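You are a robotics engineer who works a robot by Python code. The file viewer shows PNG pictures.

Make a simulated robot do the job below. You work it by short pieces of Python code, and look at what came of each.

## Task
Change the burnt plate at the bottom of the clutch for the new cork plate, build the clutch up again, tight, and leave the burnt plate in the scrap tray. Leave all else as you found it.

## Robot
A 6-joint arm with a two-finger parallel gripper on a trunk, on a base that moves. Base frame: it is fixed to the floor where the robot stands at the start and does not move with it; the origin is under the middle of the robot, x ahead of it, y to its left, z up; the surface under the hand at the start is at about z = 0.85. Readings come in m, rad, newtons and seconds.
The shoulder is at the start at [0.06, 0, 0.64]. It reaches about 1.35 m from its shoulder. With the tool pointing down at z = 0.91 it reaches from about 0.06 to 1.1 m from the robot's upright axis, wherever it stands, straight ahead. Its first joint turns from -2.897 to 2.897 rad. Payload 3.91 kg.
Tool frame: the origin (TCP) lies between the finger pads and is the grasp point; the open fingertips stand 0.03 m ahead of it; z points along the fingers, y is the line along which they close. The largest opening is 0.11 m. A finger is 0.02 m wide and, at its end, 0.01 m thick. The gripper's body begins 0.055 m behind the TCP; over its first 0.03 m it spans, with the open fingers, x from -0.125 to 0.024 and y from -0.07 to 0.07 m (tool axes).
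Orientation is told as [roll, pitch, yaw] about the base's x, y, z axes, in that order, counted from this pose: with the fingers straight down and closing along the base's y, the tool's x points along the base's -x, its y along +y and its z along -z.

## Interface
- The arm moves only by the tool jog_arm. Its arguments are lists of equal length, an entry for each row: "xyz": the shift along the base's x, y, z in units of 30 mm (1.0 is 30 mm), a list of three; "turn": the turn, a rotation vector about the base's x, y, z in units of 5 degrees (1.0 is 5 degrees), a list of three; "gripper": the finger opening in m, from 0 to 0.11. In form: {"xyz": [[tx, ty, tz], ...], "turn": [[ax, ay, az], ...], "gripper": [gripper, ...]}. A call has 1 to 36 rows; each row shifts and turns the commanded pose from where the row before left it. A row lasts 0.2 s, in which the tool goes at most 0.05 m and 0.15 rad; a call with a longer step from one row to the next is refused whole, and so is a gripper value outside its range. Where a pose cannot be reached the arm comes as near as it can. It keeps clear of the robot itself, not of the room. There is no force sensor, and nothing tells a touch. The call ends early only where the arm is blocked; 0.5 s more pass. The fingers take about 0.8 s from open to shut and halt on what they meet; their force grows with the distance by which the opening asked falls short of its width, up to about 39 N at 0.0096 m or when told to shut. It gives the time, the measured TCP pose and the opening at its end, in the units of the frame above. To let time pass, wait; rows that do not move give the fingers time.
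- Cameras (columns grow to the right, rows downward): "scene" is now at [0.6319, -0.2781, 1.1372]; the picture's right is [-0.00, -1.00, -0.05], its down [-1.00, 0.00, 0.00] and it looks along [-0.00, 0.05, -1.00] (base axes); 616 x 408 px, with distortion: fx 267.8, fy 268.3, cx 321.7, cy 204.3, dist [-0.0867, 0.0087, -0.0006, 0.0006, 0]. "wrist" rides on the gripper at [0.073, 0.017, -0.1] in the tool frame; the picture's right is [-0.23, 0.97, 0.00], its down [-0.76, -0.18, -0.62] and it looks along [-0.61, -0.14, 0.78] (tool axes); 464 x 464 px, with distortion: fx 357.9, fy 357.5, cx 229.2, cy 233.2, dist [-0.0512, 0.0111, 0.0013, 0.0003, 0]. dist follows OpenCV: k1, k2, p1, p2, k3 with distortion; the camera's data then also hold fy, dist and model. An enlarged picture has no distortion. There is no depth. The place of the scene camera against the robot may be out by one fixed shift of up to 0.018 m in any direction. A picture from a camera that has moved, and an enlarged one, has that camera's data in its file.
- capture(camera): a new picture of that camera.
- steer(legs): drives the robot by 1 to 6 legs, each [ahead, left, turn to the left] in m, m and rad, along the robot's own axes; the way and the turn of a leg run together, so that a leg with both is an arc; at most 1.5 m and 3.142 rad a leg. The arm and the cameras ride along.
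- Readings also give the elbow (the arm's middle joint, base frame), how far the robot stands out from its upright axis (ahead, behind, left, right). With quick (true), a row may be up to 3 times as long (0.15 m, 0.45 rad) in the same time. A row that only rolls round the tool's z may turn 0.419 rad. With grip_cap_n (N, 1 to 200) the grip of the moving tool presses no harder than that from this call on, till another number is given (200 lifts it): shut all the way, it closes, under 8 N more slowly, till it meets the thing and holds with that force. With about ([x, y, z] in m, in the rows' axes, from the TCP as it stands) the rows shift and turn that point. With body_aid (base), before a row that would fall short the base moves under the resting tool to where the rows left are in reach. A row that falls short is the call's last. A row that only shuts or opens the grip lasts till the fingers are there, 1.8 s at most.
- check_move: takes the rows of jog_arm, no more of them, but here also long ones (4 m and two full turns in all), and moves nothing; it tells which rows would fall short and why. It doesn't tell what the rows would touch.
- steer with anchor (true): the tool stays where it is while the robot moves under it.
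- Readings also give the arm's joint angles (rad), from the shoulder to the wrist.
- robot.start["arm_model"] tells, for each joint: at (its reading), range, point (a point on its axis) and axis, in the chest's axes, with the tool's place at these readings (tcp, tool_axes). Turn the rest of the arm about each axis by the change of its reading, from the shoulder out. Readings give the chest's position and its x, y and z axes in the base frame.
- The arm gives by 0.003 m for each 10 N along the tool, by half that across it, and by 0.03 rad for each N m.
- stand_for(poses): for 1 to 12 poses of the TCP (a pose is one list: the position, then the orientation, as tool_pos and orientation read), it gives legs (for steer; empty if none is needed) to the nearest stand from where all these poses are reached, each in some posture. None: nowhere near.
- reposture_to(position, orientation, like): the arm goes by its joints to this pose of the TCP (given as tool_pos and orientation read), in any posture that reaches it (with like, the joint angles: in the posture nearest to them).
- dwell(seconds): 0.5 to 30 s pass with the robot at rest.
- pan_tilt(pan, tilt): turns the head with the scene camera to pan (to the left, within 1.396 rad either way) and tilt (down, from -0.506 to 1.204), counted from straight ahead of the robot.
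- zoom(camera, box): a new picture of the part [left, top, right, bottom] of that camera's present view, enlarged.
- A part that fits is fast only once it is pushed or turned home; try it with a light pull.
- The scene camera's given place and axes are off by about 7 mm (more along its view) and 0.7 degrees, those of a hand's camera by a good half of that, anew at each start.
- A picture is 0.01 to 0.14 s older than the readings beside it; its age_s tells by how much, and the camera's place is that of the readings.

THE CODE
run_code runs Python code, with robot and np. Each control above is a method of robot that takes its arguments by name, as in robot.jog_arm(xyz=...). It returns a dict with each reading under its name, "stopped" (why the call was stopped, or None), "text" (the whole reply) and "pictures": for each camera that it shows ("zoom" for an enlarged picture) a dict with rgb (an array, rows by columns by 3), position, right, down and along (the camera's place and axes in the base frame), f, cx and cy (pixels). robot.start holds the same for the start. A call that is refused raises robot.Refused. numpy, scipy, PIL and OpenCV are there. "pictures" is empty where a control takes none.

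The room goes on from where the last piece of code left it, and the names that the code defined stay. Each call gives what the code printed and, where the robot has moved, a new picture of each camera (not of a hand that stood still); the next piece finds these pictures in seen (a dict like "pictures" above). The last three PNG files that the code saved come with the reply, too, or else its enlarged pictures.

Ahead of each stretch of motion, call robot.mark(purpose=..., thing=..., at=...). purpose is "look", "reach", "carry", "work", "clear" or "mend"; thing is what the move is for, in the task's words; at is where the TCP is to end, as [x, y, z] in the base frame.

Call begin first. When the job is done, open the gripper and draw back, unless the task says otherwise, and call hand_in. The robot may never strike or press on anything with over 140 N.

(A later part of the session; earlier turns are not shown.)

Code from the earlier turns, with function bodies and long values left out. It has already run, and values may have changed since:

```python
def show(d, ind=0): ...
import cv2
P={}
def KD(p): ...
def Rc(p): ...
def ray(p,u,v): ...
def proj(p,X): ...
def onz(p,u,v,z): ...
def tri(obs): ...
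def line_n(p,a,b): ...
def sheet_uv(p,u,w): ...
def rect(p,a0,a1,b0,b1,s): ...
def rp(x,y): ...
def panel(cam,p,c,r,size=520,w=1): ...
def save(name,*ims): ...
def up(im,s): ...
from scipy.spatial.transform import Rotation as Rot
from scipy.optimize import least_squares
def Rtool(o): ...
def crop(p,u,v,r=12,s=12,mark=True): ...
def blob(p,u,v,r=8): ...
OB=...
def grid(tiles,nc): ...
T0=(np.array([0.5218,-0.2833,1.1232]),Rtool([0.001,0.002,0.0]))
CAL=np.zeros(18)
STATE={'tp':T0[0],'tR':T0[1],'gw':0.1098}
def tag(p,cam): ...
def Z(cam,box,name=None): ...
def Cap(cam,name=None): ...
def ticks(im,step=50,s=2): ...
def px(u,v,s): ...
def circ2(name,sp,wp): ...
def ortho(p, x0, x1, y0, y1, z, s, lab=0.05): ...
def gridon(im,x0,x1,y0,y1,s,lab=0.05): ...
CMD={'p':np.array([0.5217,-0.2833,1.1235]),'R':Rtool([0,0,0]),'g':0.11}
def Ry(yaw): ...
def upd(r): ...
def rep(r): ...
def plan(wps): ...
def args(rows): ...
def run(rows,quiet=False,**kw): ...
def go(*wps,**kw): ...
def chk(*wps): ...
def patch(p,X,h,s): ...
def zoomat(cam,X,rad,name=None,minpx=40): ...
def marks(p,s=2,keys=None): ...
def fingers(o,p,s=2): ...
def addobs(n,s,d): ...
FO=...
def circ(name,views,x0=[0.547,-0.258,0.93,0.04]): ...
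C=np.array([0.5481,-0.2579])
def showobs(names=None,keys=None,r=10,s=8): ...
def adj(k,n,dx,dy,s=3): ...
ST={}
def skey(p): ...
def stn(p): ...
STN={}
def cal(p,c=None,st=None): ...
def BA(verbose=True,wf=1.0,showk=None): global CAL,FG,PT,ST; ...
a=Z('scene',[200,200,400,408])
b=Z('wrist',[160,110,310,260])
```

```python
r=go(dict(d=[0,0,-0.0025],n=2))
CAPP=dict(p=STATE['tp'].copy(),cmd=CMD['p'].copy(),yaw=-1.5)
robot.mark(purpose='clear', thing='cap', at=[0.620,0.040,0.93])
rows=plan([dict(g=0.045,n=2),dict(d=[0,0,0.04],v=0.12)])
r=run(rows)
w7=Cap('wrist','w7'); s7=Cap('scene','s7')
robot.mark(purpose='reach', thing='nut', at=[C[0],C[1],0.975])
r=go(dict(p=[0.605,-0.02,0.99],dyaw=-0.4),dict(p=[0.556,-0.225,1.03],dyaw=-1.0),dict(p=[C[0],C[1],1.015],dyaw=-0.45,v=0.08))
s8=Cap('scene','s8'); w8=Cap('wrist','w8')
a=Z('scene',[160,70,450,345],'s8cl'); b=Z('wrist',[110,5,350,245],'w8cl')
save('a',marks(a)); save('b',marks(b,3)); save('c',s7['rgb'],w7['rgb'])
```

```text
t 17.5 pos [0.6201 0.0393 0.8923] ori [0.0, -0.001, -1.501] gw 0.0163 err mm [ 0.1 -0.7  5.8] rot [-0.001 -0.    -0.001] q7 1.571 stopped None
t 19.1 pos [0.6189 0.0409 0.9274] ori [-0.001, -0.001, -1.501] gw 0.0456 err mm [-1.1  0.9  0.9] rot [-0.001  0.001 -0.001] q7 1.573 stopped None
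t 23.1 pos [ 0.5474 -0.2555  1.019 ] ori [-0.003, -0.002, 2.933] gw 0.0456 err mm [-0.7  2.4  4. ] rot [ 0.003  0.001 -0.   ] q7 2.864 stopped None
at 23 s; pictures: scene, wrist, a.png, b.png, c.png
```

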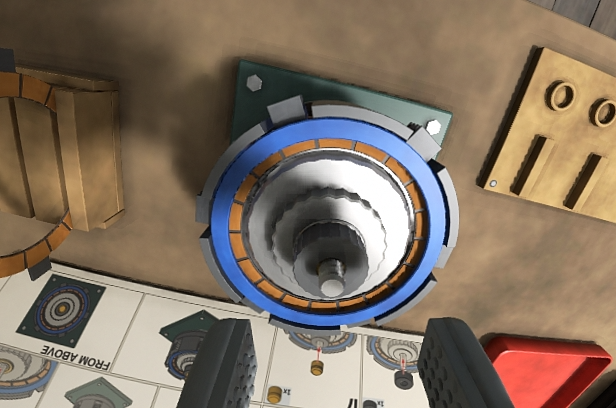

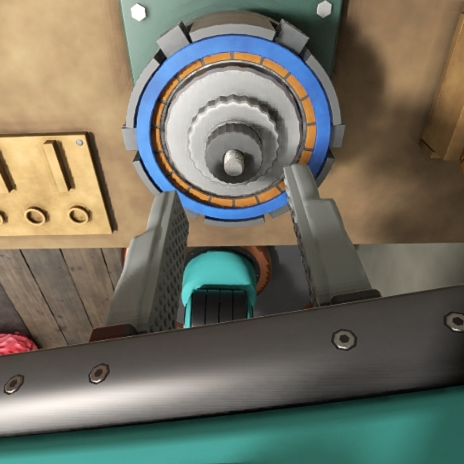

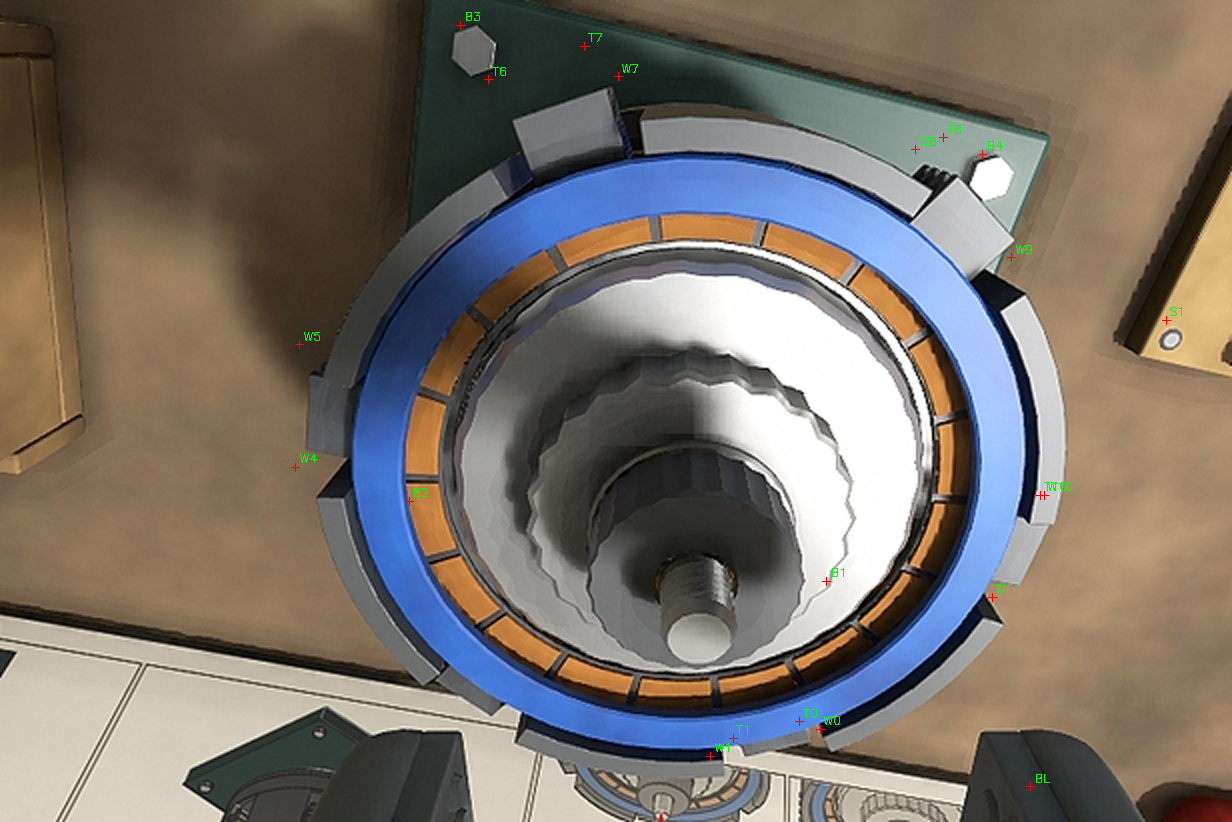

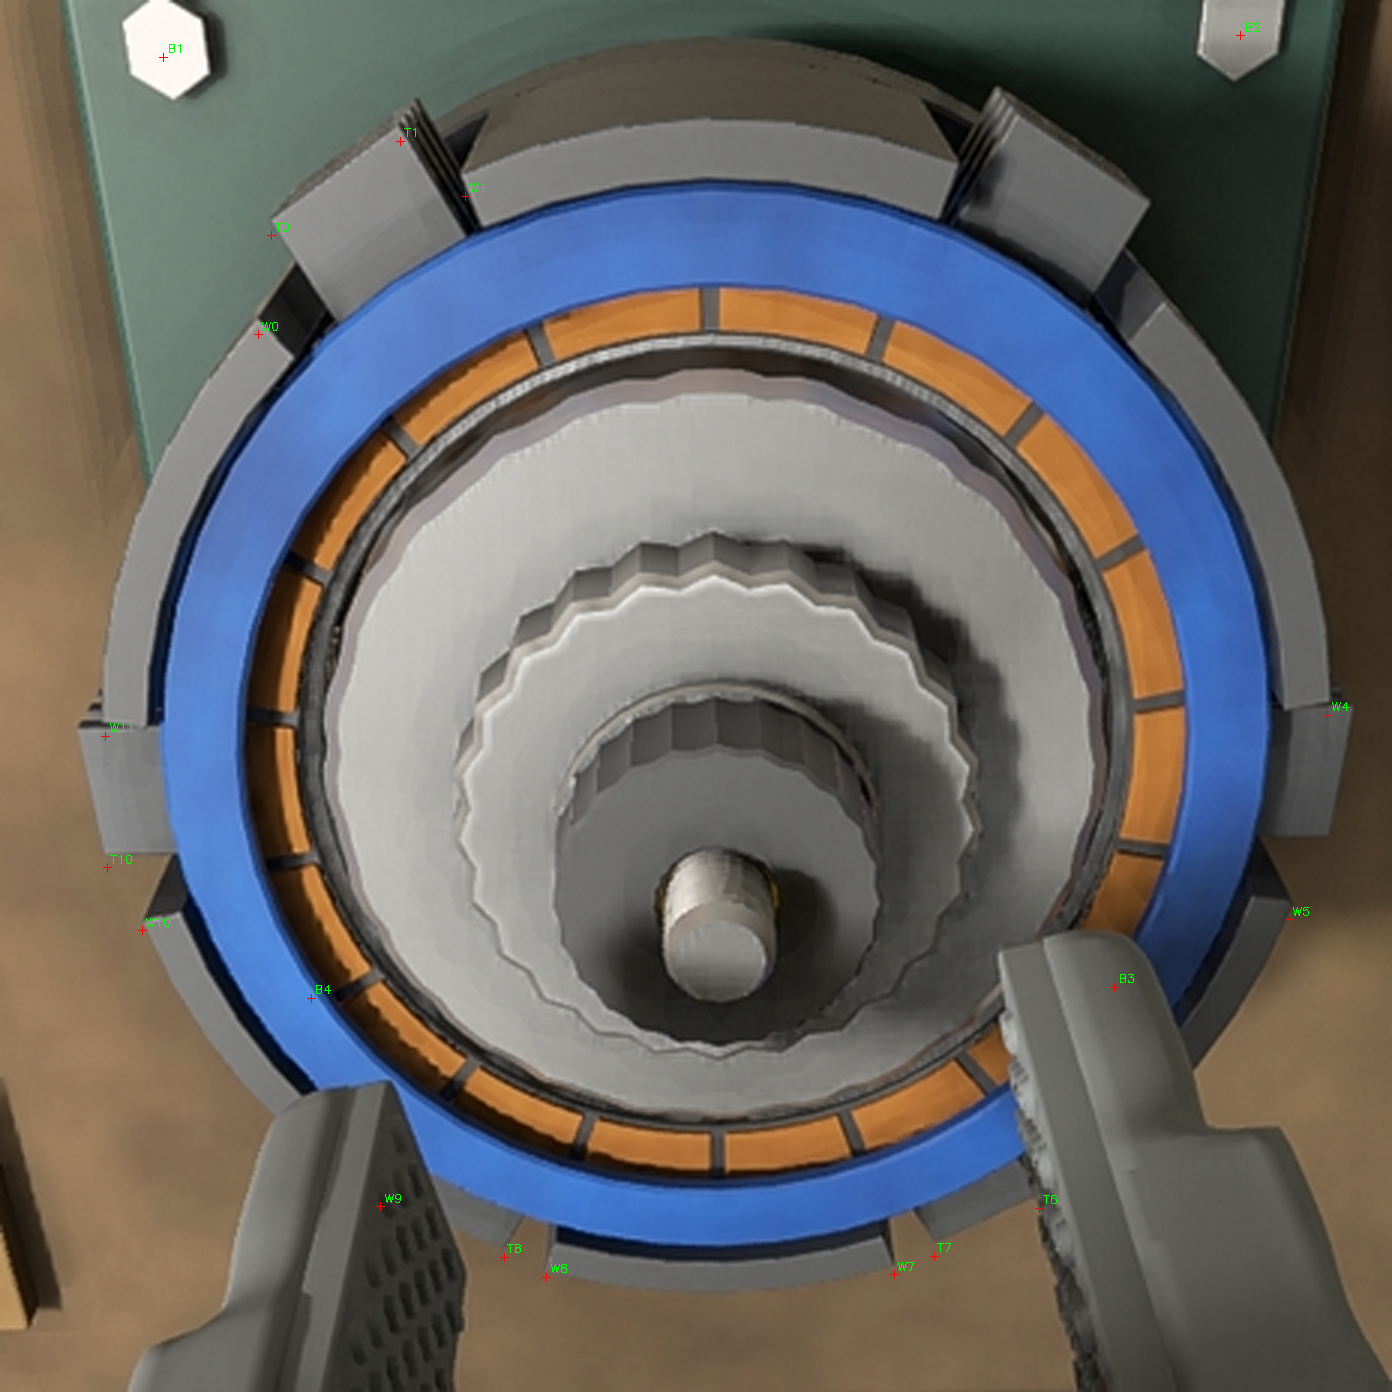

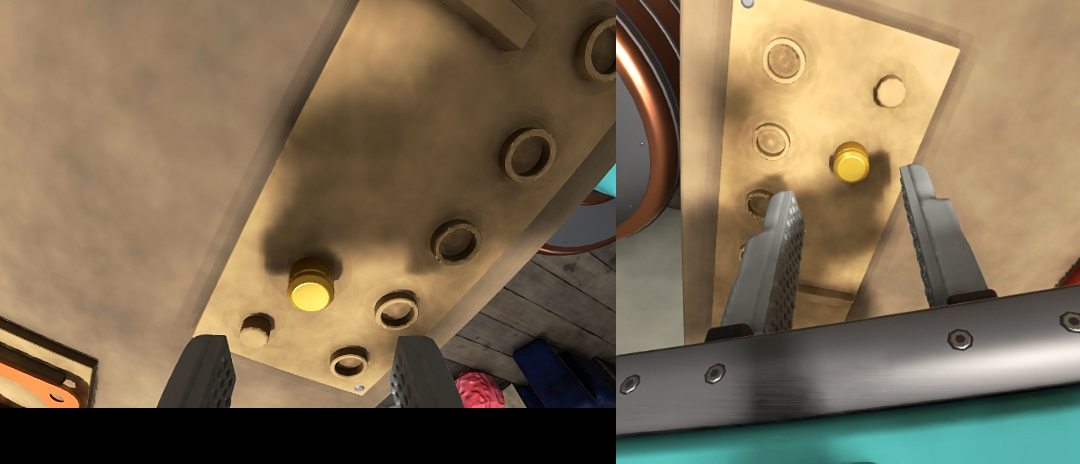

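```python
addobs('s8cl',2,dict(B3=(473,50),B4=(991,177),S1=(1171,340),T6=(512,121),T7=(608,88),W7=(640,119),W8=(932,191),T8=(959,178),W9=(1026,294),W10=(1054,524),W11=(1003,621),W0=(830,751),W1=(723,776),W4=(317,498),T0=(815,744),T1=(745,756)))
addobs('w8cl',3,dict(B1=(166,46),T0=(271,220),T1=(398,124),W1=(462,177),W0=(258,320),W11=(104,723),T10=(106,853),W10=(143,917),W8=(546,1265),W7=(894,1264),T8=(503,1245),T7=(935,1245),W4=(1329,701),W5=(1290,905)))
OB['B2']['w8']=blob(P['w8'],324,9); OB['S1']['w8']=(79.5,142.5)
addobs('s7',1,dict(R3=(528,157),R4=(456,243),R5=(396,313),R6=(349,364),S2=(358.5,388)))
addobs('w7',1,dict(R6=(168,62),R5=(155,142),K1=(344,48)))
FO+=[('s8cl',px(461,732,2),(-1,1)),('s8cl',px(981,732,2),(-1,-1)),('w8cl',px(389,1081,3),(1,-1)),('w8cl',px(999,952,3),(1,1))]
BA()
save('a',showobs(names=['s7','w7','w8'],r=32,s=3))
```

```text
rms 0.9499759994317999
[[-0.0021 -0.0068 -0.0097]
 [-0.0011  0.0005  0.005 ]
 [ 0.0001  0.0035 -0.0138]
 [-0.0092  0.0123 -0.0042]
 [ 0.0008 -0.0006 -0.0009]
 [-0.0001 -0.0056 -0.0073]]
[0.0095 0.001  0.03  ]
[[ 0.0003  0.0001  0.0001  0.     -0.0003 -0.0003]
 [ 0.0003  0.0001 -0.0002  0.0009  0.0005 -0.0003]
 [-0.0002 -0.0001 -0.0004 -0.      0.0003  0.0009]
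 [-0.0009 -0.0002  0.0001 -0.0005 -0.0006  0.0003]
 [ 0.0003 -0.      0.0003 -0.0002 -0.0002 -0.0005]]
B1 [ 0.6254 -0.2287  0.8656] [0.0004 0.0005 0.0019] {'s0': [0.2, 0.4], 's1': [-0.0, 0.2], 's3': [-0.2, 0.2], 's4': [0.2, -0.1], 's5': [0.2, -0.1], 'w8cl': [-0.6, -0.2]}
B2 [ 0.5776 -0.3342  0.8647] [0.0004 0.0005 0.0014] {'s0': [0.1, 0.1], 'w0': [0.5, 0.3], 's2': [0.0, 0.0], 's4': [0.3, 0.3], 's5cl': [-0.3, -0.2], 'w8': [0.4, 0.1]}
B3 [ 0.4717 -0.2866  0.8649] [0.0005 0.0005 0.0016] {'w0': [-0.1, 0.0], 's2': [0.3, 0.4], 's8cl': [0.2, 0.1]}
B4 [ 0.5196 -0.1807  0.864 ] [0.0005 0.0005 0.0015] {'w0': [0.2, -0.4], 's3': [0.1, -0.0], 'w5cl': [-0.3, -0.1], 's8cl': [0.1, 0.2]}
S1 [ 0.5705 -0.1348  0.858 ] [0.0004 0.0005 0.0013] {'s0': [0.4, 0.4], 's3': [0.3, 0.3], 's4': [0.2, 0.3], 'w0': [0.9, 0.4], 's5cl': [-0.4, -0.1], 's8cl': [-0.1, -0.2], 'w8': [0.1, -0.8]}
R1 [ 0.5167 -0.09    0.8642] [0.0009 0.0015 0.0026] {'s0': [0.1, 0.1], 's3': [0.0, -0.2], 's4': [-0.1, 0.1]}
R2 [ 0.533  -0.0537  0.8637] [0.0008 0.0019 0.0027] {'s0': [0.2, -0.4], 's3': [-0.1, 0.4], 's4': [-0.2, 0.0]}
R4 [0.5653 0.0208 0.8612] [0.0004 0.0005 0.0011] {'s0': [0.7, 0.4], 's3': [0.3, -0.1], 's4': [0.7, 0.4], 's6': [-3.3, 0.3], 'w6': [-0.2, 1.2], 's7': [0.8, 0.2]}
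BL [ 0.7334 -0.1694  0.8549] [0.0008 0.0007 0.0019] {'s0': [0.2, -0.2], 's1': [0.1, -0.1], 'w0': [0.5, 0.1], 's3': [0.1, 0.3]}
BR [ 0.5523 -0.5498  0.8544] [0.0006 0.0015 0.0019] {'s0': [-0.1, -0.0], 'w0': [-0.2, 0.2], 's2': [-0.1, -0.0], 's4': [-0.1, 0.1]}
W0 [ 0.606  -0.2415  0.9341] [0.0004 0.0004 0.0011] {'s4cl2': [-0.3, 0.0], 'w0cl': [-0.1, 0.9], 's5cl': [0.7, 0.2], 'w5cl': [0.4, -0.3], 's8cl': [0.8, 0.0], 'w8cl': [-0.2, -0.4]}
W1 [ 0.6077 -0.2626  0.9344] [0.0004 0.0004 0.0011] {'s4cl2': [0.5, 0.5], 'w0cl': [-0.8, 0.7], 's5cl': [-0.1, -0.3], 'w5cl': [-0.1, -0.4], 's8cl': [0.5, 0.1], 'w8cl': [0.5, 0.4]}
W4 [ 0.5339 -0.3157  0.9337] [0.0004 0.0004 0.0011] {'s4cl2': [-2.1, 0.2], 'w0cl': [-0.7, 0.6], 's5cl': [3.3, 0.2], 'w5cl': [2.0, -0.7], 's8cl': [0.2, -0.2], 'w8cl': [0.2, -0.4]}
W5 [ 0.5146 -0.3066  0.9343] [0.0004 0.0004 0.0011] {'s4cl2': [-0.2, -0.6], 'w0cl': [-0.2, -0.1], 's5cl': [0.8, 0.1], 'w5cl': [1.7, -0.8], 'w8cl': [-0.0, 0.3]}
W7 [ 0.4888 -0.253   0.9336] [0.0005 0.0004 0.0011] {'s4cl2': [-0.4, -0.2], 'w0cl': [-1.3, -1.4], 's5cl': [-0.1, 0.0], 'w5cl': [-0.2, -0.1], 's8cl': [0.1, 0.3], 'w8cl': [0.1, 0.1]}
W8 [ 0.5057 -0.216   0.9332] [0.0004 0.0004 0.0011] {'s4cl2': [0.1, -1.2], 'w0cl': [-0.3, -0.6], 's5cl': [-0.4, 0.1], 'w5cl': [-0.6, 0.1], 's8cl': [-0.1, -0.1], 'w8cl': [-0.3, 0.6]}
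W9 [ 0.5229 -0.2037  0.9336] [0.0004 0.0004 0.0011] {'s4cl2': [0.3, -0.3], 'w0cl': [-0.4, -0.7], 's5cl': [-1.7, -0.0], 'w5cl': [-1.3, -0.7], 's8cl': [-0.2, 0.2]}
W10 [ 0.5634 -0.1997  0.9336] [0.0004 0.0004 0.0011] {'s4cl2': [-0.2, -1.1], 'w0cl': [-0.1, 0.4], 's5cl': [0.2, 0.3], 'w5cl': [-0.5, -0.5], 's8cl': [0.0, -0.0], 'w8cl': [-0.6, 0.2]}
W11 [ 0.5821 -0.2084  0.9335] [0.0004 0.0004 0.0011] {'s4cl2': [-0.3, 0.1], 'w0cl': [0.1, -0.2], 'w5cl': [-0.2, -0.8], 's8cl': [-0.1, 0.3], 'w8cl': [-0.0, -0.2]}
T0 [ 0.6112 -0.2447  0.927 ] [0.0004 0.0004 0.0012] {'s5cl': [0.0, 0.0], 'w5cl': [0.9, 0.3], 's4cl2': [-0.9, 0.0], 'w0cl': [-0.3, 1.5], 's8cl': [-1.8, -0.2], 'w8cl': [-0.6, 0.4]}
T1 [ 0.6127 -0.2584  0.9264] [0.0004 0.0004 0.0012] {'s5cl': [0.1, 0.1], 'w5cl': [0.3, -1.4], 's4cl2': [-0.2, -0.6], 'w0cl': [-0.9, 0.8], 's8cl': [0.2, 0.2], 'w8cl': [0.3, 0.1]}
T10 [ 0.5684 -0.1969  0.9261] [0.0004 0.0004 0.0012] {'s5cl': [-0.3, -0.2], 'w5cl': [-0.6, -0.3], 's4cl2': [0.5, 0.1], 'w0cl': [0.2, 0.4], 'w8cl': [-0.0, 0.6]}
T8 [ 0.506  -0.2098  0.9262] [0.0004 0.0004 0.0011] {'s5cl': [0.4, 0.0], 'w5cl': [0.5, 0.7], 's4cl2': [-0.7, -0.3], 'w0cl': [0.5, 0.3], 's8cl': [-0.3, -0.3], 'w8cl': [-0.3, 0.7]}
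T6 [ 0.4856 -0.2708  0.9269] [0.0005 0.0004 0.0013] {'w5cl': [0.8, 0.7], 's4cl2': [0.0, -0.0], 'w0cl': [-1.1, -0.4], 's8cl': [-0.1, -0.2]}
T7 [ 0.4842 -0.2569  0.9265] [0.0005 0.0004 0.0012] {'w5cl': [0.7, 0.5], 's4cl2': [-0.2, -0.2], 'w0cl': [-0.2, -1.1], 's8cl': [-0.4, -0.0], 'w8cl': [-0.5, 0.2]}
R5 [0.5815 0.058  0.861 ] [0.0004 0.0005 0.0011] {'s6': [-1.2, -0.1], 'w6': [-0.8, 0.4], 's0': [-0.7, 0.2], 's3': [-0.8, 0.0], 's7': [1.4, -0.3], 'w7': [0.9, -0.3]}
K1 [0.6758 0.0862 0.8569] [0.0005 0.0006 0.0011] {'s6': [0.2, 0.1], 'w6': [-0.5, 0.1], 's0': [0.0, -0.3], 's3': [-0.1, -0.1], 'w7': [0.9, -0.0]}
R3 [ 0.5484 -0.0149  0.8608] [0.0005 0.0005 0.0011] {'w6': [-0.2, -0.0], 's0': [-0.0, -0.0], 's3': [-0.4, -0.3], 's7': [-0.0, -0.2]}
R6 [0.5983 0.0941 0.8609] [0.0004 0.0006 0.0011] {'w6': [-0.4, 0.7], 's0': [-0.3, -0.1], 's3': [-0.2, 0.6], 's7': [0.4, -0.2], 'w7': [1.7, -1.3]}
S2 [0.5893 0.1192 0.8582] [0.0004 0.0006 0.0011] {'w6': [0.1, -0.1], 's0': [0.2, -0.4], 's3': [0.2, -0.7], 's7': [0.6, 0.2]}
[-3.8471 -0.4647 -3.9097  1.9593 -1.7606 -1.4922 -2.3344 -5.4211  1.2389  4.1056  0.4316 -0.508  -2.4848  4.2919 -1.1489  3.2679 -3.6676 -3.5203 -5.1916
 -4.5343  5.679  -9.8337  4.0824 -8.906   2.1767 -2.4107 11.0078 -2.6386 -2.7714  9.3265 -2.2352  9.9227]
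at 23 s; pictures: a.png
```

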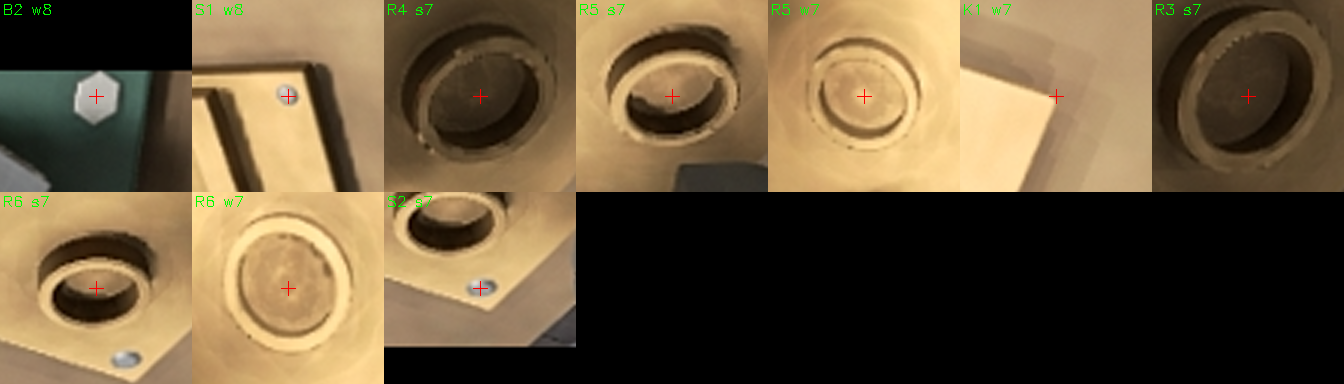

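```python
for n in ('w0','w0cl','w5','w5cl','w6','w7','w8','w8cl','s4','s5','s5cl','s6','s7','s8','s8cl'):
    p=P[n]; print(n,p['tR'].T@(np.array(p['position'])-p['tp']), (Rc(p)@p['tR'])[2], (Rc(p)@p['tR'])[0], p.get('age_s'))
print(seen['wrist']['position'],P['w8']['position'],P['w8cl']['position'])
r=robot.capture(camera='wrist'); print(r['text'])
```

```text
w0 [ 0.0725  0.0172 -0.0998] [-0.6066 -0.1393  0.7827] [-0.2265  0.974  -0.0022] 0.016
w0cl [ 0.0726  0.0173 -0.0997] [-0.6073 -0.1402  0.782 ] [-0.2265  0.974  -0.0013] 0.032
w5 [ 0.0724  0.0159 -0.1035] [-0.6064 -0.1415  0.7825] [-0.2277  0.9737 -0.0003] 0.04
w5cl [ 0.0724  0.0159 -0.1035] [-0.6064 -0.1415  0.7825] [-0.2277  0.9737 -0.0003] 0.04
w6 [ 0.0736  0.0178 -0.099 ] [-0.607  -0.1395  0.7824] [-0.2274  0.9738 -0.0028] 0.015
w7 [ 0.0741  0.0161 -0.0992] [-0.6083 -0.141   0.781 ] [-0.2253  0.9743  0.0005] 0.027
w8 [ 0.0746  0.0183 -0.0992] [-0.607  -0.1426  0.7818] [-0.2279  0.9737  0.0006] 0.024
w8cl [ 0.0746  0.0183 -0.0992] [-0.607  -0.1426  0.7818] [-0.2279  0.9737  0.0006] 0.024
s4 [-0.0632 -0.0001 -0.0131] [0.3896 0.002  0.921 ] [ 0.0002 -1.      0.0021] 0.021
s5 [-0.0636 -0.0011 -0.0147] [0.3907 0.0013 0.9205] [ 0.0001 -1.      0.0014] 0.029
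s5cl [-0.0636 -0.0011 -0.0147] [0.3907 0.0013 0.9205] [ 0.0001 -1.      0.0014] 0.029
s6 [-0.063   0.0005 -0.0124] [0.3911 0.0022 0.9203] [-0.0014 -1.      0.003 ] 0.038
s7 [-0.063  -0.     -0.0127] [0.3894 0.0003 0.9211] [-0.0023 -1.      0.0013] 0.016
s8 [-0.0622  0.0018 -0.0121] [0.3891 0.0013 0.9212] [ 0.0007 -1.      0.0011] 0.047
s8cl [-0.0622  0.0018 -0.0121] [0.3891 0.0013 0.9212] [ 0.0007 -1.      0.0011] 0.047
[ 0.6167 -0.2892  1.118 ] [ 0.6167 -0.2892  1.118 ] [ 0.6167 -0.2892  1.118 ]
taken
at 23 s; pictures: none, as the robot has not moved
```

```python
MW=Rc(P['w0cl'])@T0[1]; OW=np.array([0.0726,0.0173,-0.0997])
def toolfrom(w):
    tR=Rc(w).T@MW; return np.array(w['position'])-tR@OW, tR
for k in '5678':
    tp,tR=toolfrom(P['w'+k])
    for n,p in P.items():
        if n[1]==k: p['tp'],p['tR']=tp,tR
    print(k,tp)
STN={}; ST={}
for p in P.values(): p.pop('st',None)
def settle(pr=True):
    w=robot.capture(camera='wrist')['pictures']['wrist']; STATE['tp'],STATE['tR']=toolfrom(w)
    e=STATE['tp']-CMD['p']; ev=Rot.from_matrix(STATE['tR']@CMD['R'].T).as_rotvec()
    if pr: print('  settled',STATE['tp'],'err mm',np.round(e*1000,1),'rot',np.round(ev,3))
    return STATE['tp']
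def go(*wps,**kw):
    r=run(plan(wps),**kw); settle(not kw.get('quiet',False)); return r
adj('R4','s7',4,5); adj('R5','s7',2,7); adj('R3','s7',2,0); adj('R6','s7',-1,4); adj('R6','w7',0,3); adj('R5','w7',0,4); adj('K1','w7',-1,0)
for k in ('R3','R4','R5','R6'):
    for n in ('s6','s7'): OB[k].pop(n,None)
BA(showk=['B1','B2','B3','B4','S1','S2','K1','W0','W7','T0','T6'])
settle()
for nm,vs in (('blue in',[('s5cl',2,[(322,440),(620,197),(916,440),(640,708)]),('w5cl',3,[(240,760),(720,316),(1185,760),(700,1216)]),('w8cl',3,[(244,730),(710,286),(1187,730),(710,1188)]),('s8cl',2,[(404,460),(700,212),(974,460),(680,716)])]),
 ('blue out',[('s5cl',2,[(272,440),(620,139),(964,440),(640,748)]),('w5cl',3,[(160,760),(720,221),(1265,730),(700,1274)]),('w8cl',3,[(165,730),(710,192),(1268,730),(710,1246)]),('s8cl',2,[(352,460),(700,155),(1024,450),(680,748)])]),
 ('cork in',[('w5cl',3,[(292,760),(720,362),(1130,760),(700,1160)]),('w8cl',3,[(294,730),(710,331),(1133,730),(710,1134)]),('s8cl',2,[(438,460),(700,240),(940,460),(680,680)])]),
 ('hub big',[('s5cl',2,[(386,470),(620,265),(854,470)]),('w5cl',3,[(331,780),(720,423),(1093,760),(700,1138)]),('w8cl',3,[(338,750),(710,394),(1094,750),(710,1113)]),('s8cl',2,[(462,470),(700,274),(918,470)])]),
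 ('hub top',[('w8cl',3,[(466,800),(716,580),(968,800),(716,1053)]),('s8cl',2,[(532,520),(690,382),(852,520)]),('w5cl',3,[(458,850),(720,608),(970,850)]),('s5cl',2,[(455,510),(620,376),(775,510)])]),
 ('nut top',[('s5cl',2,[(503,570),(615,486),(719,580)]),('w5cl',3,[(552,920),(720,783),(880,930)]),('w8cl',3,[(557,890),(716,748),(877,890),(716,1044)]),('s8cl',2,[(590,570),(695,484),(802,570),(695,668)])]),
 ('shaft top',[('w8cl',3,[(676,961),(720,921),(765,961),(720,1001)]),('s8cl',2,[(668,638),(698,614),(729,638),(698,663)])])): circ(nm,vs)
```

```text
5 [ 0.5468 -0.2588  1.0179]
6 [0.6197 0.0421 0.8987]
7 [0.6175 0.0421 0.927 ]
8 [ 0.5492 -0.2566  1.0185]
rms 0.7887971407201703
[[-0.0022 -0.007  -0.0098]
 [-0.0017  0.0004  0.0049]
 [ 0.0001  0.0038 -0.0139]
 [-0.0093  0.0119 -0.0043]
 [ 0.0007 -0.0007  0.0031]
 [-0.0001 -0.0057 -0.0034]]
[0.0097 0.0009 0.03  ]
[[ 0.0004  0.0002  0.     -0.     -0.0004 -0.0003]
 [ 0.0005  0.0002 -0.0001  0.0008  0.0005 -0.0002]
 [-0.0012 -0.0002  0.0002 -0.0004 -0.0005  0.0003]
 [-0.0006 -0.0003 -0.0002 -0.0002  0.0006  0.0011]
 [ 0.0006  0.0001  0.0002  0.0002 -0.0005 -0.0008]]
B1 [ 0.6252 -0.2288  0.8659] [0.0004 0.0005 0.0019] {'s0': [0.2, 0.4], 's1': [-0.1, 0.1], 's3': [-0.2, 0.2], 's4': [0.3, -0.0], 's5': [0.2, -0.0], 'w8cl': [-0.6, -0.3]}
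B2 [ 0.5775 -0.3342  0.8652] [0.0005 0.0005 0.0015] {'s0': [0.1, 0.1], 'w0': [0.5, 0.4], 's2': [0.1, 0.0], 's4': [0.3, 0.3], 's5cl': [-0.4, -0.1], 'w8': [0.4, 0.0]}
B3 [ 0.4716 -0.2866  0.8655] [0.0006 0.0005 0.0016] {'w0': [-0.1, -0.1], 's2': [0.4, 0.5], 's8cl': [0.2, 0.2]}
B4 [ 0.5195 -0.1808  0.8642] [0.0005 0.0005 0.0015] {'w0': [0.2, -0.4], 's3': [0.1, -0.0], 'w5cl': [-0.3, -0.1], 's8cl': [0.1, 0.3]}
S1 [ 0.5703 -0.1349  0.8583] [0.0004 0.0006 0.0013] {'s0': [0.4, 0.4], 's3': [0.2, 0.3], 's4': [0.2, 0.3], 'w0': [1.0, 0.3], 's5cl': [-0.3, -0.0], 's8cl': [-0.0, -0.1], 'w8': [0.1, -0.8]}
W0 [ 0.6058 -0.2416  0.9342] [0.0004 0.0004 0.0011] {'s4cl2': [-0.2, -0.0], 'w0cl': [-0.1, 1.0], 's5cl': [0.6, 0.2], 'w5cl': [0.3, -0.1], 's8cl': [0.8, -0.0], 'w8cl': [-0.3, -0.4]}
W7 [ 0.4887 -0.2531  0.9338] [0.0005 0.0004 0.0011] {'s4cl2': [-0.4, -0.3], 'w0cl': [-1.4, -1.6], 's5cl': [-0.2, -0.0], 'w5cl': [-0.4, -0.1], 's8cl': [0.1, 0.3], 'w8cl': [0.2, 0.3]}
T0 [ 0.6111 -0.2448  0.9272] [0.0004 0.0004 0.0012] {'s5cl': [-0.0, 0.0], 'w5cl': [0.7, 0.4], 's4cl2': [-0.8, -0.0], 'w0cl': [-0.4, 1.5], 's8cl': [-1.9, -0.3], 'w8cl': [-0.6, 0.3]}
T6 [ 0.4855 -0.2708  0.9272] [0.0005 0.0004 0.0013] {'w5cl': [0.5, 0.7], 's4cl2': [-0.0, 0.0], 'w0cl': [-1.1, -0.6], 's8cl': [-0.0, -0.2]}
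K1 [0.6754 0.0863 0.8571] [0.0005 0.0006 0.0011] {'s6': [0.2, -0.0], 'w6': [-0.1, -0.5], 's0': [-0.1, -0.2], 's3': [-0.2, -0.1], 'w7': [0.2, 0.8]}
S2 [0.589  0.1191 0.8584] [0.0005 0.0006 0.0011] {'w6': [0.3, -0.1], 's0': [0.1, -0.4], 's3': [0.2, -0.6], 's7': [1.6, 0.2]}
[-3.3794 -0.9596 -2.1145  3.9212 -1.7128 -1.8804 -2.2947 -2.7068  0.2192 -1.4662  1.2651 -2.0321 -4.792  -1.097  -4.6476  2.0619 -3.3515  9.9423  6.132
  9.2511 -1.9232 -0.2889 -1.0284  0.5784  0.3303  0.5861  3.5872  1.0817 -2.219   0.0093 -0.7864  0.0818]
  settled [ 0.5492 -0.2566  1.0185] err mm [1.1 1.3 3.5] rot [ 0.005  0.001 -0.002]
blue in [ 0.5488 -0.2578  0.9306  0.0471] 0.0011
blue out [ 0.5485 -0.2579  0.932   0.0545] 0.0007
cork in [ 0.5485 -0.2578  0.9269  0.0424] 0.0002
hub big [ 0.5483 -0.2578  0.9296  0.0379] 0.0004
hub top [ 0.5483 -0.2577  0.9389  0.0245] 0.0006
nut top [ 0.5484 -0.2578  0.9529  0.0149] 0.0009
shaft top [ 0.5484 -0.258   0.9642  0.0039] 0.0001
at 23 s; pictures: none, as the robot has not moved
```

```python
X,e=tri([(cal(P['s7']),311.3,293.5),(cal(P['w7']),853-616,167)]); print('cap top on board',X,e); CAPTOP=X
X,e=tri([(cal(P['s6']),312,394),(cal(P['w6']),233.5,206.5)]); print('cap top in hand',P['w6']['tR'].T@(X-cal(P['w6'])['tp']),e)
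C=np.array([0.5484,-0.2578])
robot.mark(purpose='reach', thing='nut', at=[C[0],C[1],0.9745])
r=go(dict(p=[C[0]-0.0008,C[1]-0.001,0.9718],v=0.08,ease=True),dict(n=1))
a=Z('scene',[200,200,400,408]); b=Z('wrist',[140,90,330,280]); save('a',a['rgb'],b['rgb'])
```

```text
cap top on board [0.6206 0.042  0.8695] [0.0, 0.0]
cap top in hand [0.0014 0.0003 0.0208] [0.0002, 0.0002]
t 24.4 pos [ 0.5483 -0.257   0.9727] ori [-0.003, -0.002, 2.933] gw 0.0456 err mm [0.7 1.8 0.9] rot [ 0.003  0.001 -0.   ] q7 2.864 stopped None
  settled [ 0.5485 -0.2571  0.9739] err mm [0.9 1.7 2.1] rot [ 0.005  0.002 -0.002]
at 24 s; pictures: scene, wrist, a.png
```

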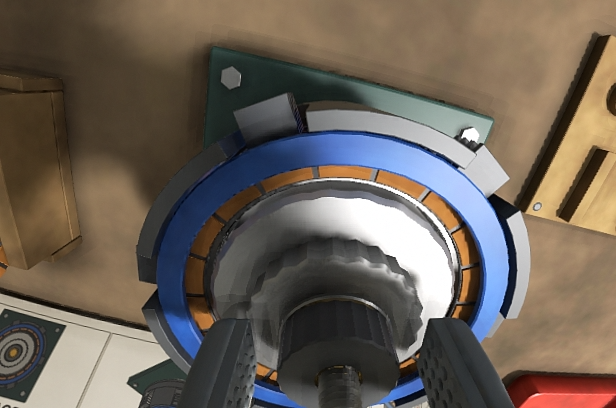

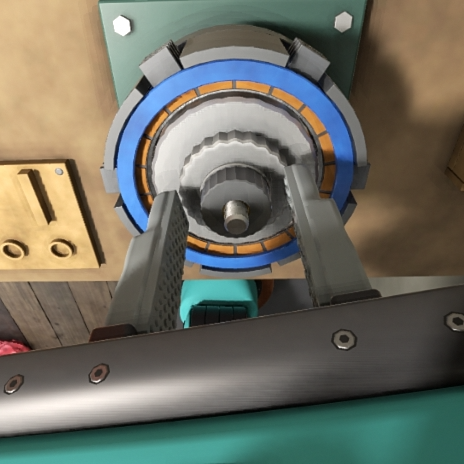

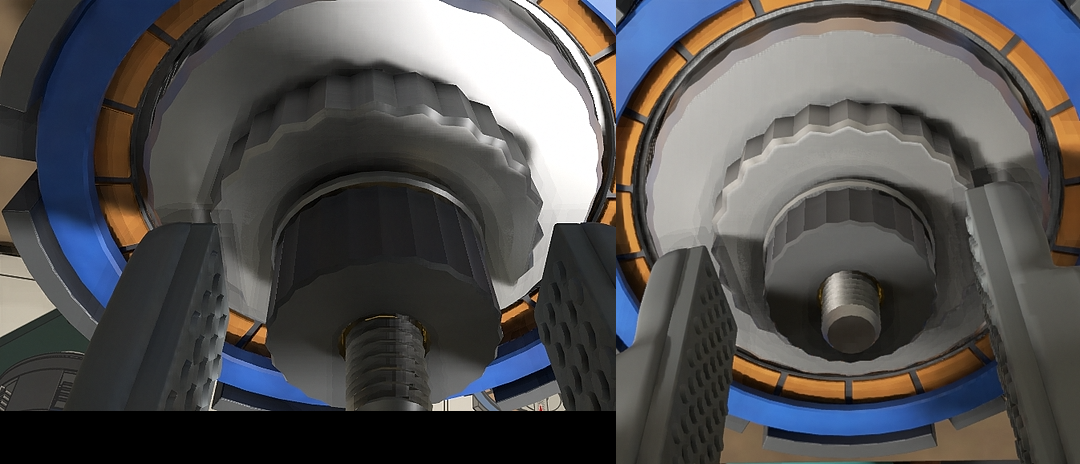

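```python
def yaw(): return CMD.get('yaw')
robot.mark(purpose='work', thing='nut', at=[C[0],C[1],0.976])
r=go(dict(d=[0,-0.0005,0],g=0.0),dict(n=1))
NUT0=dict(p=STATE['tp'].copy(),cmd=CMD['p'].copy(),yaw=-3.35)
a0=Z('scene',[230,240,450,408],'n0s'); b0=Z('wrist',[180,130,290,250],'n0w')
r=go(dict(dyaw=2.4,d=[0,0,0.001]))
a=Z('scene',[230,240,450,408],'n1s'); b=Z('wrist',[180,130,290,250],'n1w'); save('a',a0['rgb'],b0['rgb']); save('b',a['rgb'],b['rgb'])
```

```text
t 25.4 pos [ 0.5487 -0.2578  0.9716] ori [-0.003, -0.002, 2.933] gw 0.0281 err mm [ 1.1  1.5 -0.2] rot [ 0.003  0.001 -0.   ] q7 2.861 stopped None
  settled [ 0.5494 -0.2583  0.9709] err mm [ 1.8  1.  -0.9] rot [ 0.004  0.002 -0.   ]
t 29.3 pos [ 0.5488 -0.2582  0.9721] ori [-0.003, -0.002, -0.952] gw 0.0269 err mm [ 1.2  1.1 -0.7] rot [-0.003  0.001 -0.002] q7 0.466 stopped None
  settled [ 0.5483 -0.2576  0.9734] err mm [0.7 1.7 0.6] rot [-0.004  0.004 -0.004]
at 29 s; pictures: scene, wrist, a.png, b.png
```

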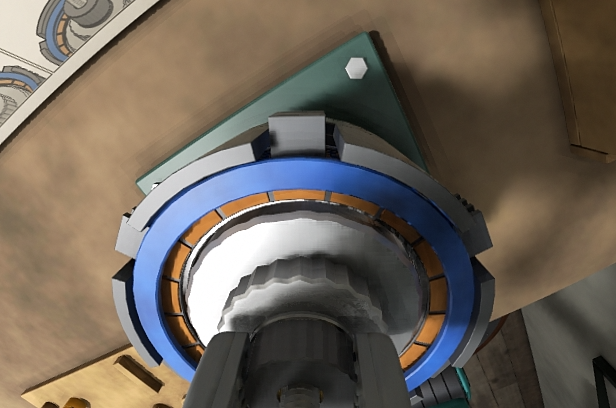

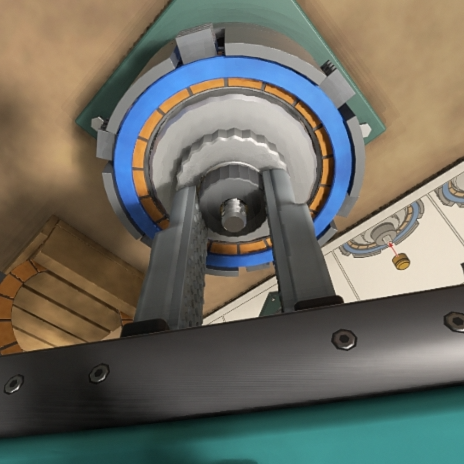

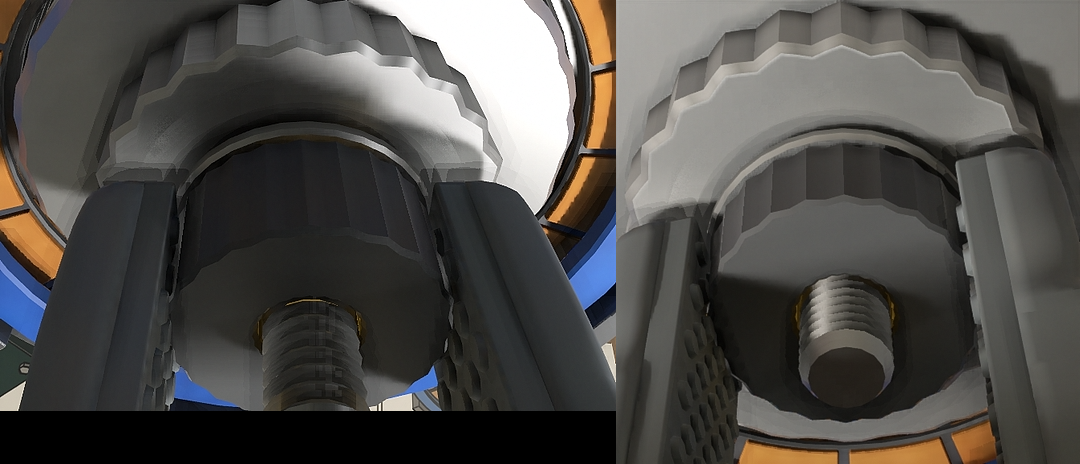

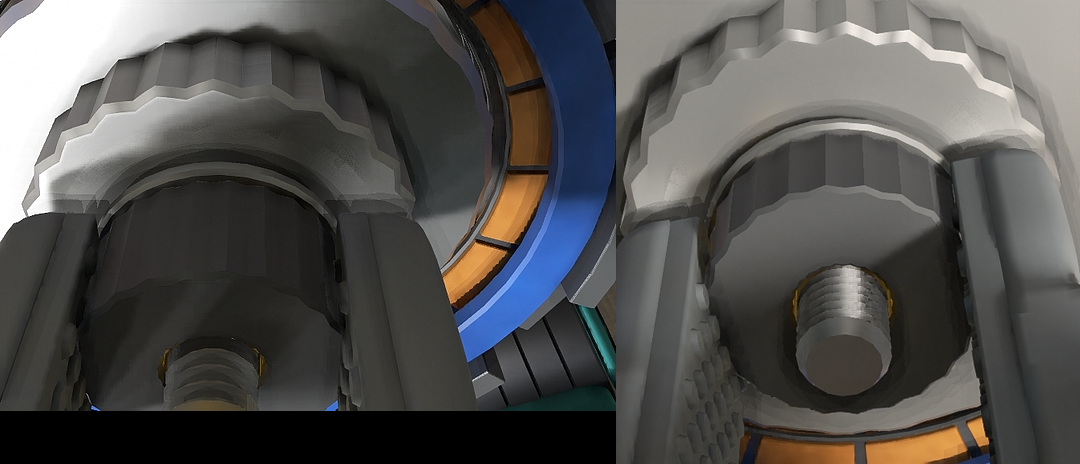

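```python
r=go(dict(dyaw=3.35,d=[0,0,0.0015]))
a=Z('scene',[200,240,420,408],'n2s'); b=Z('wrist',[180,130,290,250],'n2w'); save('b',a['rgb'],b['rgb'])
```

```text
t 34.6 pos [ 0.5469 -0.2565  0.9735] ori [0.0, -0.006, 2.4] gw 0.0269 err mm [-0.7  2.8 -0.8] rot [ 0.004  0.004 -0.   ] q7 -2.889 stopped None
  settled [ 0.5483 -0.2573  0.9736] err mm [ 0.7  2.  -0.7] rot [0.002 0.    0.001]
at 35 s; pictures: scene, wrist, b.png
```

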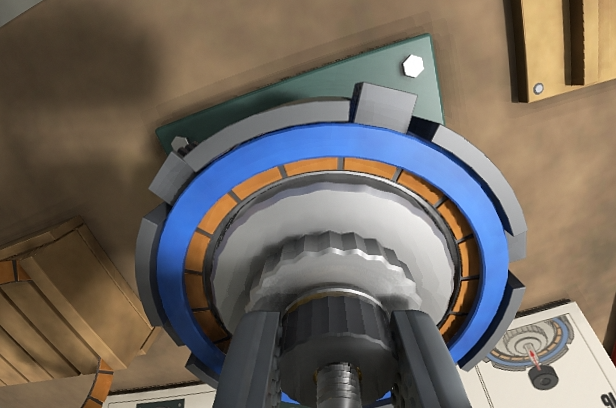

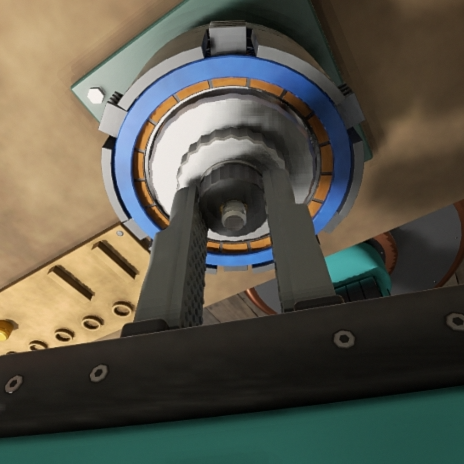

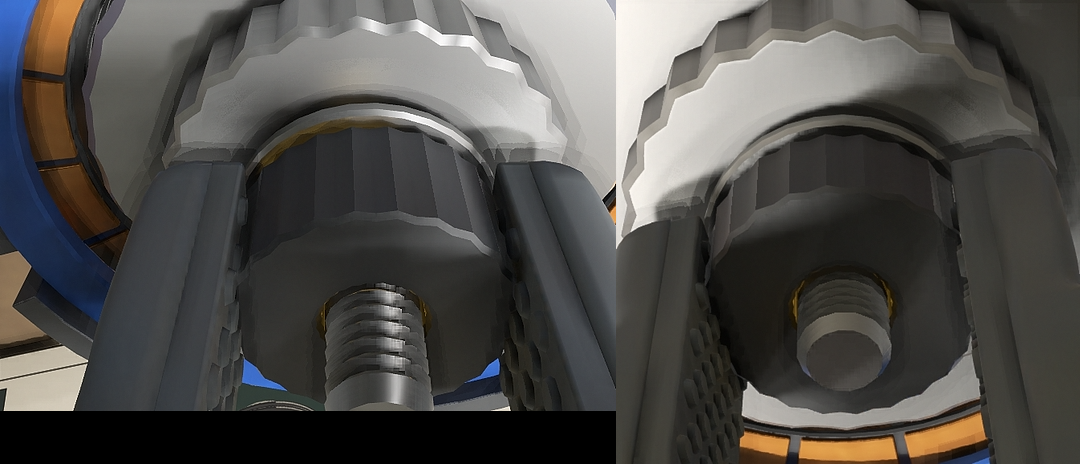

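```python
r=go(dict(d=[0,-0.0005,0.003],n=2))
b=Z('wrist',[180,130,290,250],'n3w'); save('b',P['n2w']['rgb'],b['rgb'])
```

```text
t 35.3 pos [ 0.5469 -0.2566  0.9735] ori [0.0, -0.006, 2.402] gw 0.0269 err mm [-0.7  3.2 -3.8] rot [0.004 0.004 0.002] q7 -2.89 stopped None
  settled [ 0.5482 -0.2574  0.9735] err mm [ 0.6  2.4 -3.8] rot [0.003 0.    0.002]
at 35 s; pictures: scene, wrist, b.png
```

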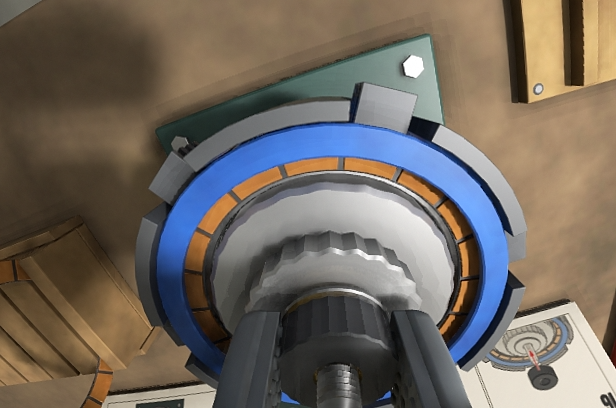

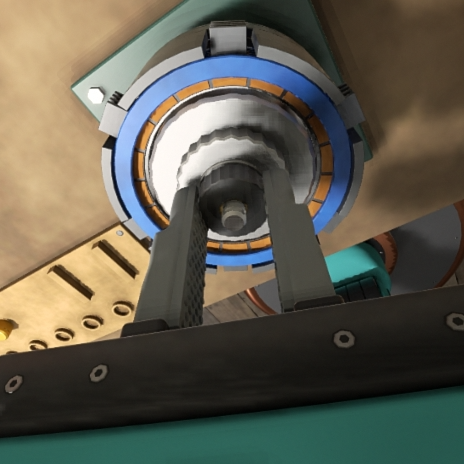

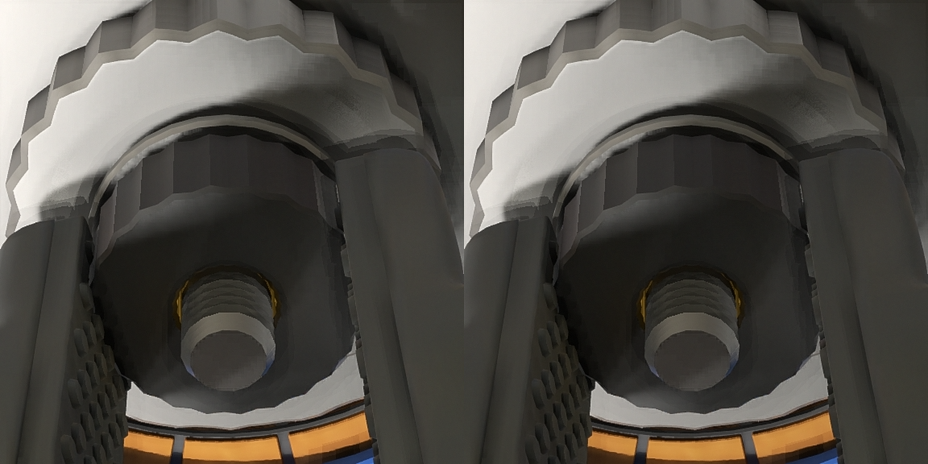

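```python
def roll(a): return dict(dyaw=a,w=2.05)
TURNED=5.75
def unstroke(zc,pull=0.0035):
    global TURNED
    rows=plan([dict(g=0.04,p=[C[0]-0.0006,C[1]-0.0016,zc],n=2),roll(-5.74),dict(g=0.0),dict(d=[0,0,pull]),roll(5.74)])
    r=run(rows); settle(); TURNED+=5.74
    return Z('wrist',[180,130,290,250])
b=unstroke(0.9735); save('b',P['n2w']['rgb'],b['rgb'])
```

```text
t 42.9 pos [ 0.5493 -0.26    0.9772] ori [-0.004, 0.0, 2.4] gw 0.0269 err mm [ 1.5 -0.6  0.2] rot [ 0.003 -0.003  0.   ] q7 -2.89 stopped None
  settled [ 0.5493 -0.2583  0.9785] err mm [1.5 1.1 1.5] rot [ 0.003 -0.008  0.   ]
at 43 s; pictures: scene, wrist, b.png
```

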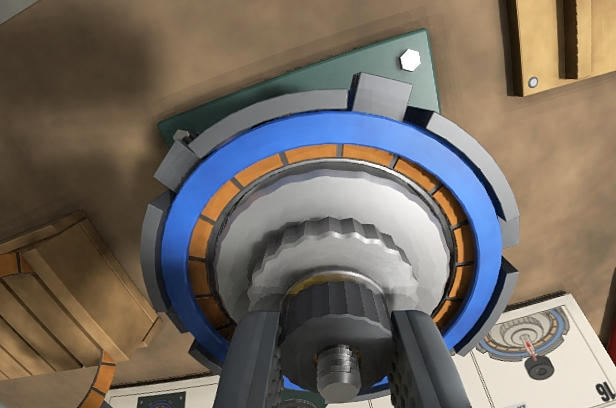

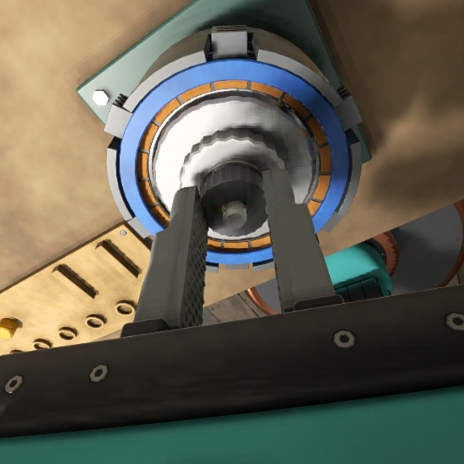

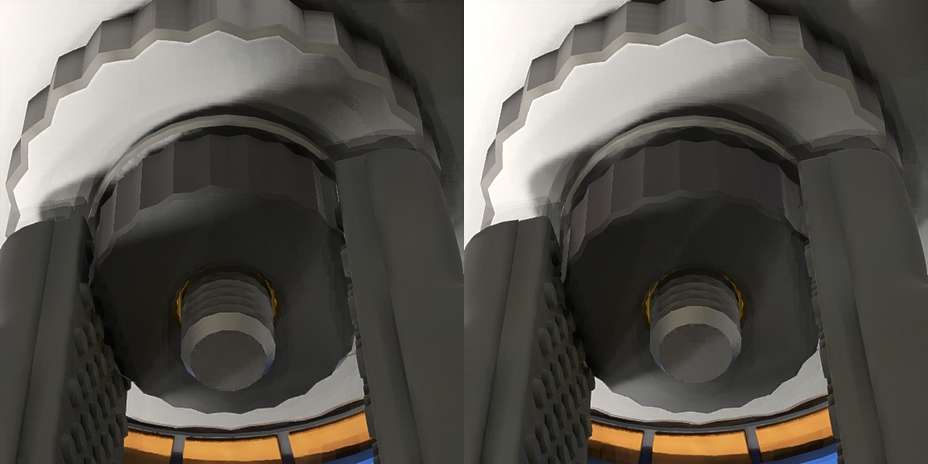

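```python
r=go(dict(d=[0,0,0.0045],n=2))
b2=Z('wrist',[180,130,290,250]); save('b',b['rgb'],b2['rgb'])
```

```text
t 43.5 pos [ 0.5494 -0.26    0.9772] ori [-0.004, 0.0, 2.402] gw 0.0269 err mm [ 1.6 -0.6 -4.3] rot [ 0.003 -0.003  0.002] q7 -2.892 stopped None
  settled [ 0.5493 -0.2583  0.9785] err mm [ 1.5  1.1 -3. ] rot [ 0.003 -0.008  0.002]
at 44 s; pictures: scene, wrist, b.png
```

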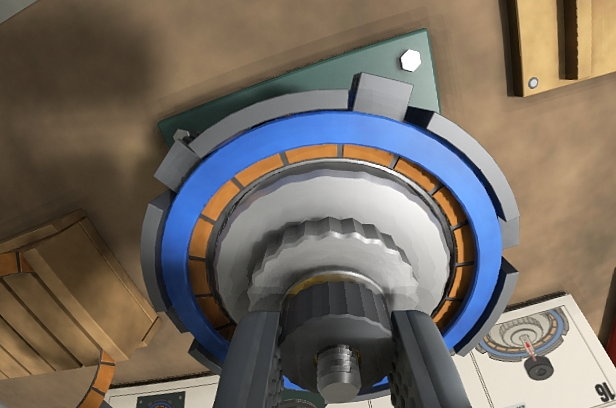

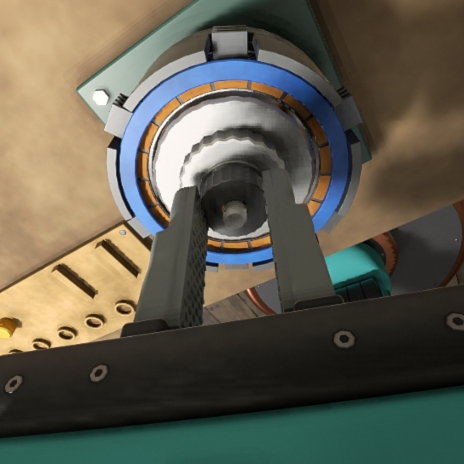

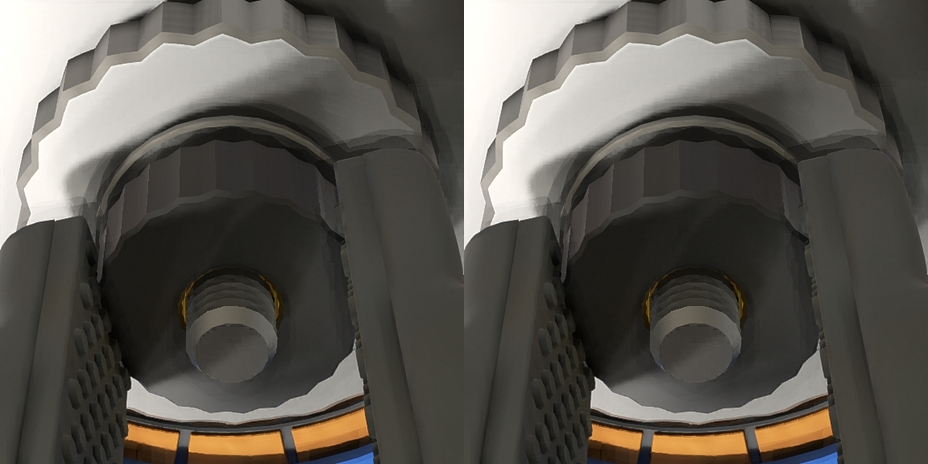

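```python
b3=unstroke(0.9752,0.006); save('b',b2['rgb'],b3['rgb'])
```

```text
t 51.2 pos [ 0.5476 -0.2574  0.9813] ori [-0.007, 0.001, 2.402] gw 0.0283 err mm [-0.2  2.   0.1] rot [ 0.004 -0.005  0.002] q7 -2.894 stopped None
  settled [ 0.5492 -0.2582  0.9809] err mm [ 1.4  1.2 -0.3] rot [ 0.005 -0.005  0.002]
at 51 s; pictures: scene, wrist, b.png
```

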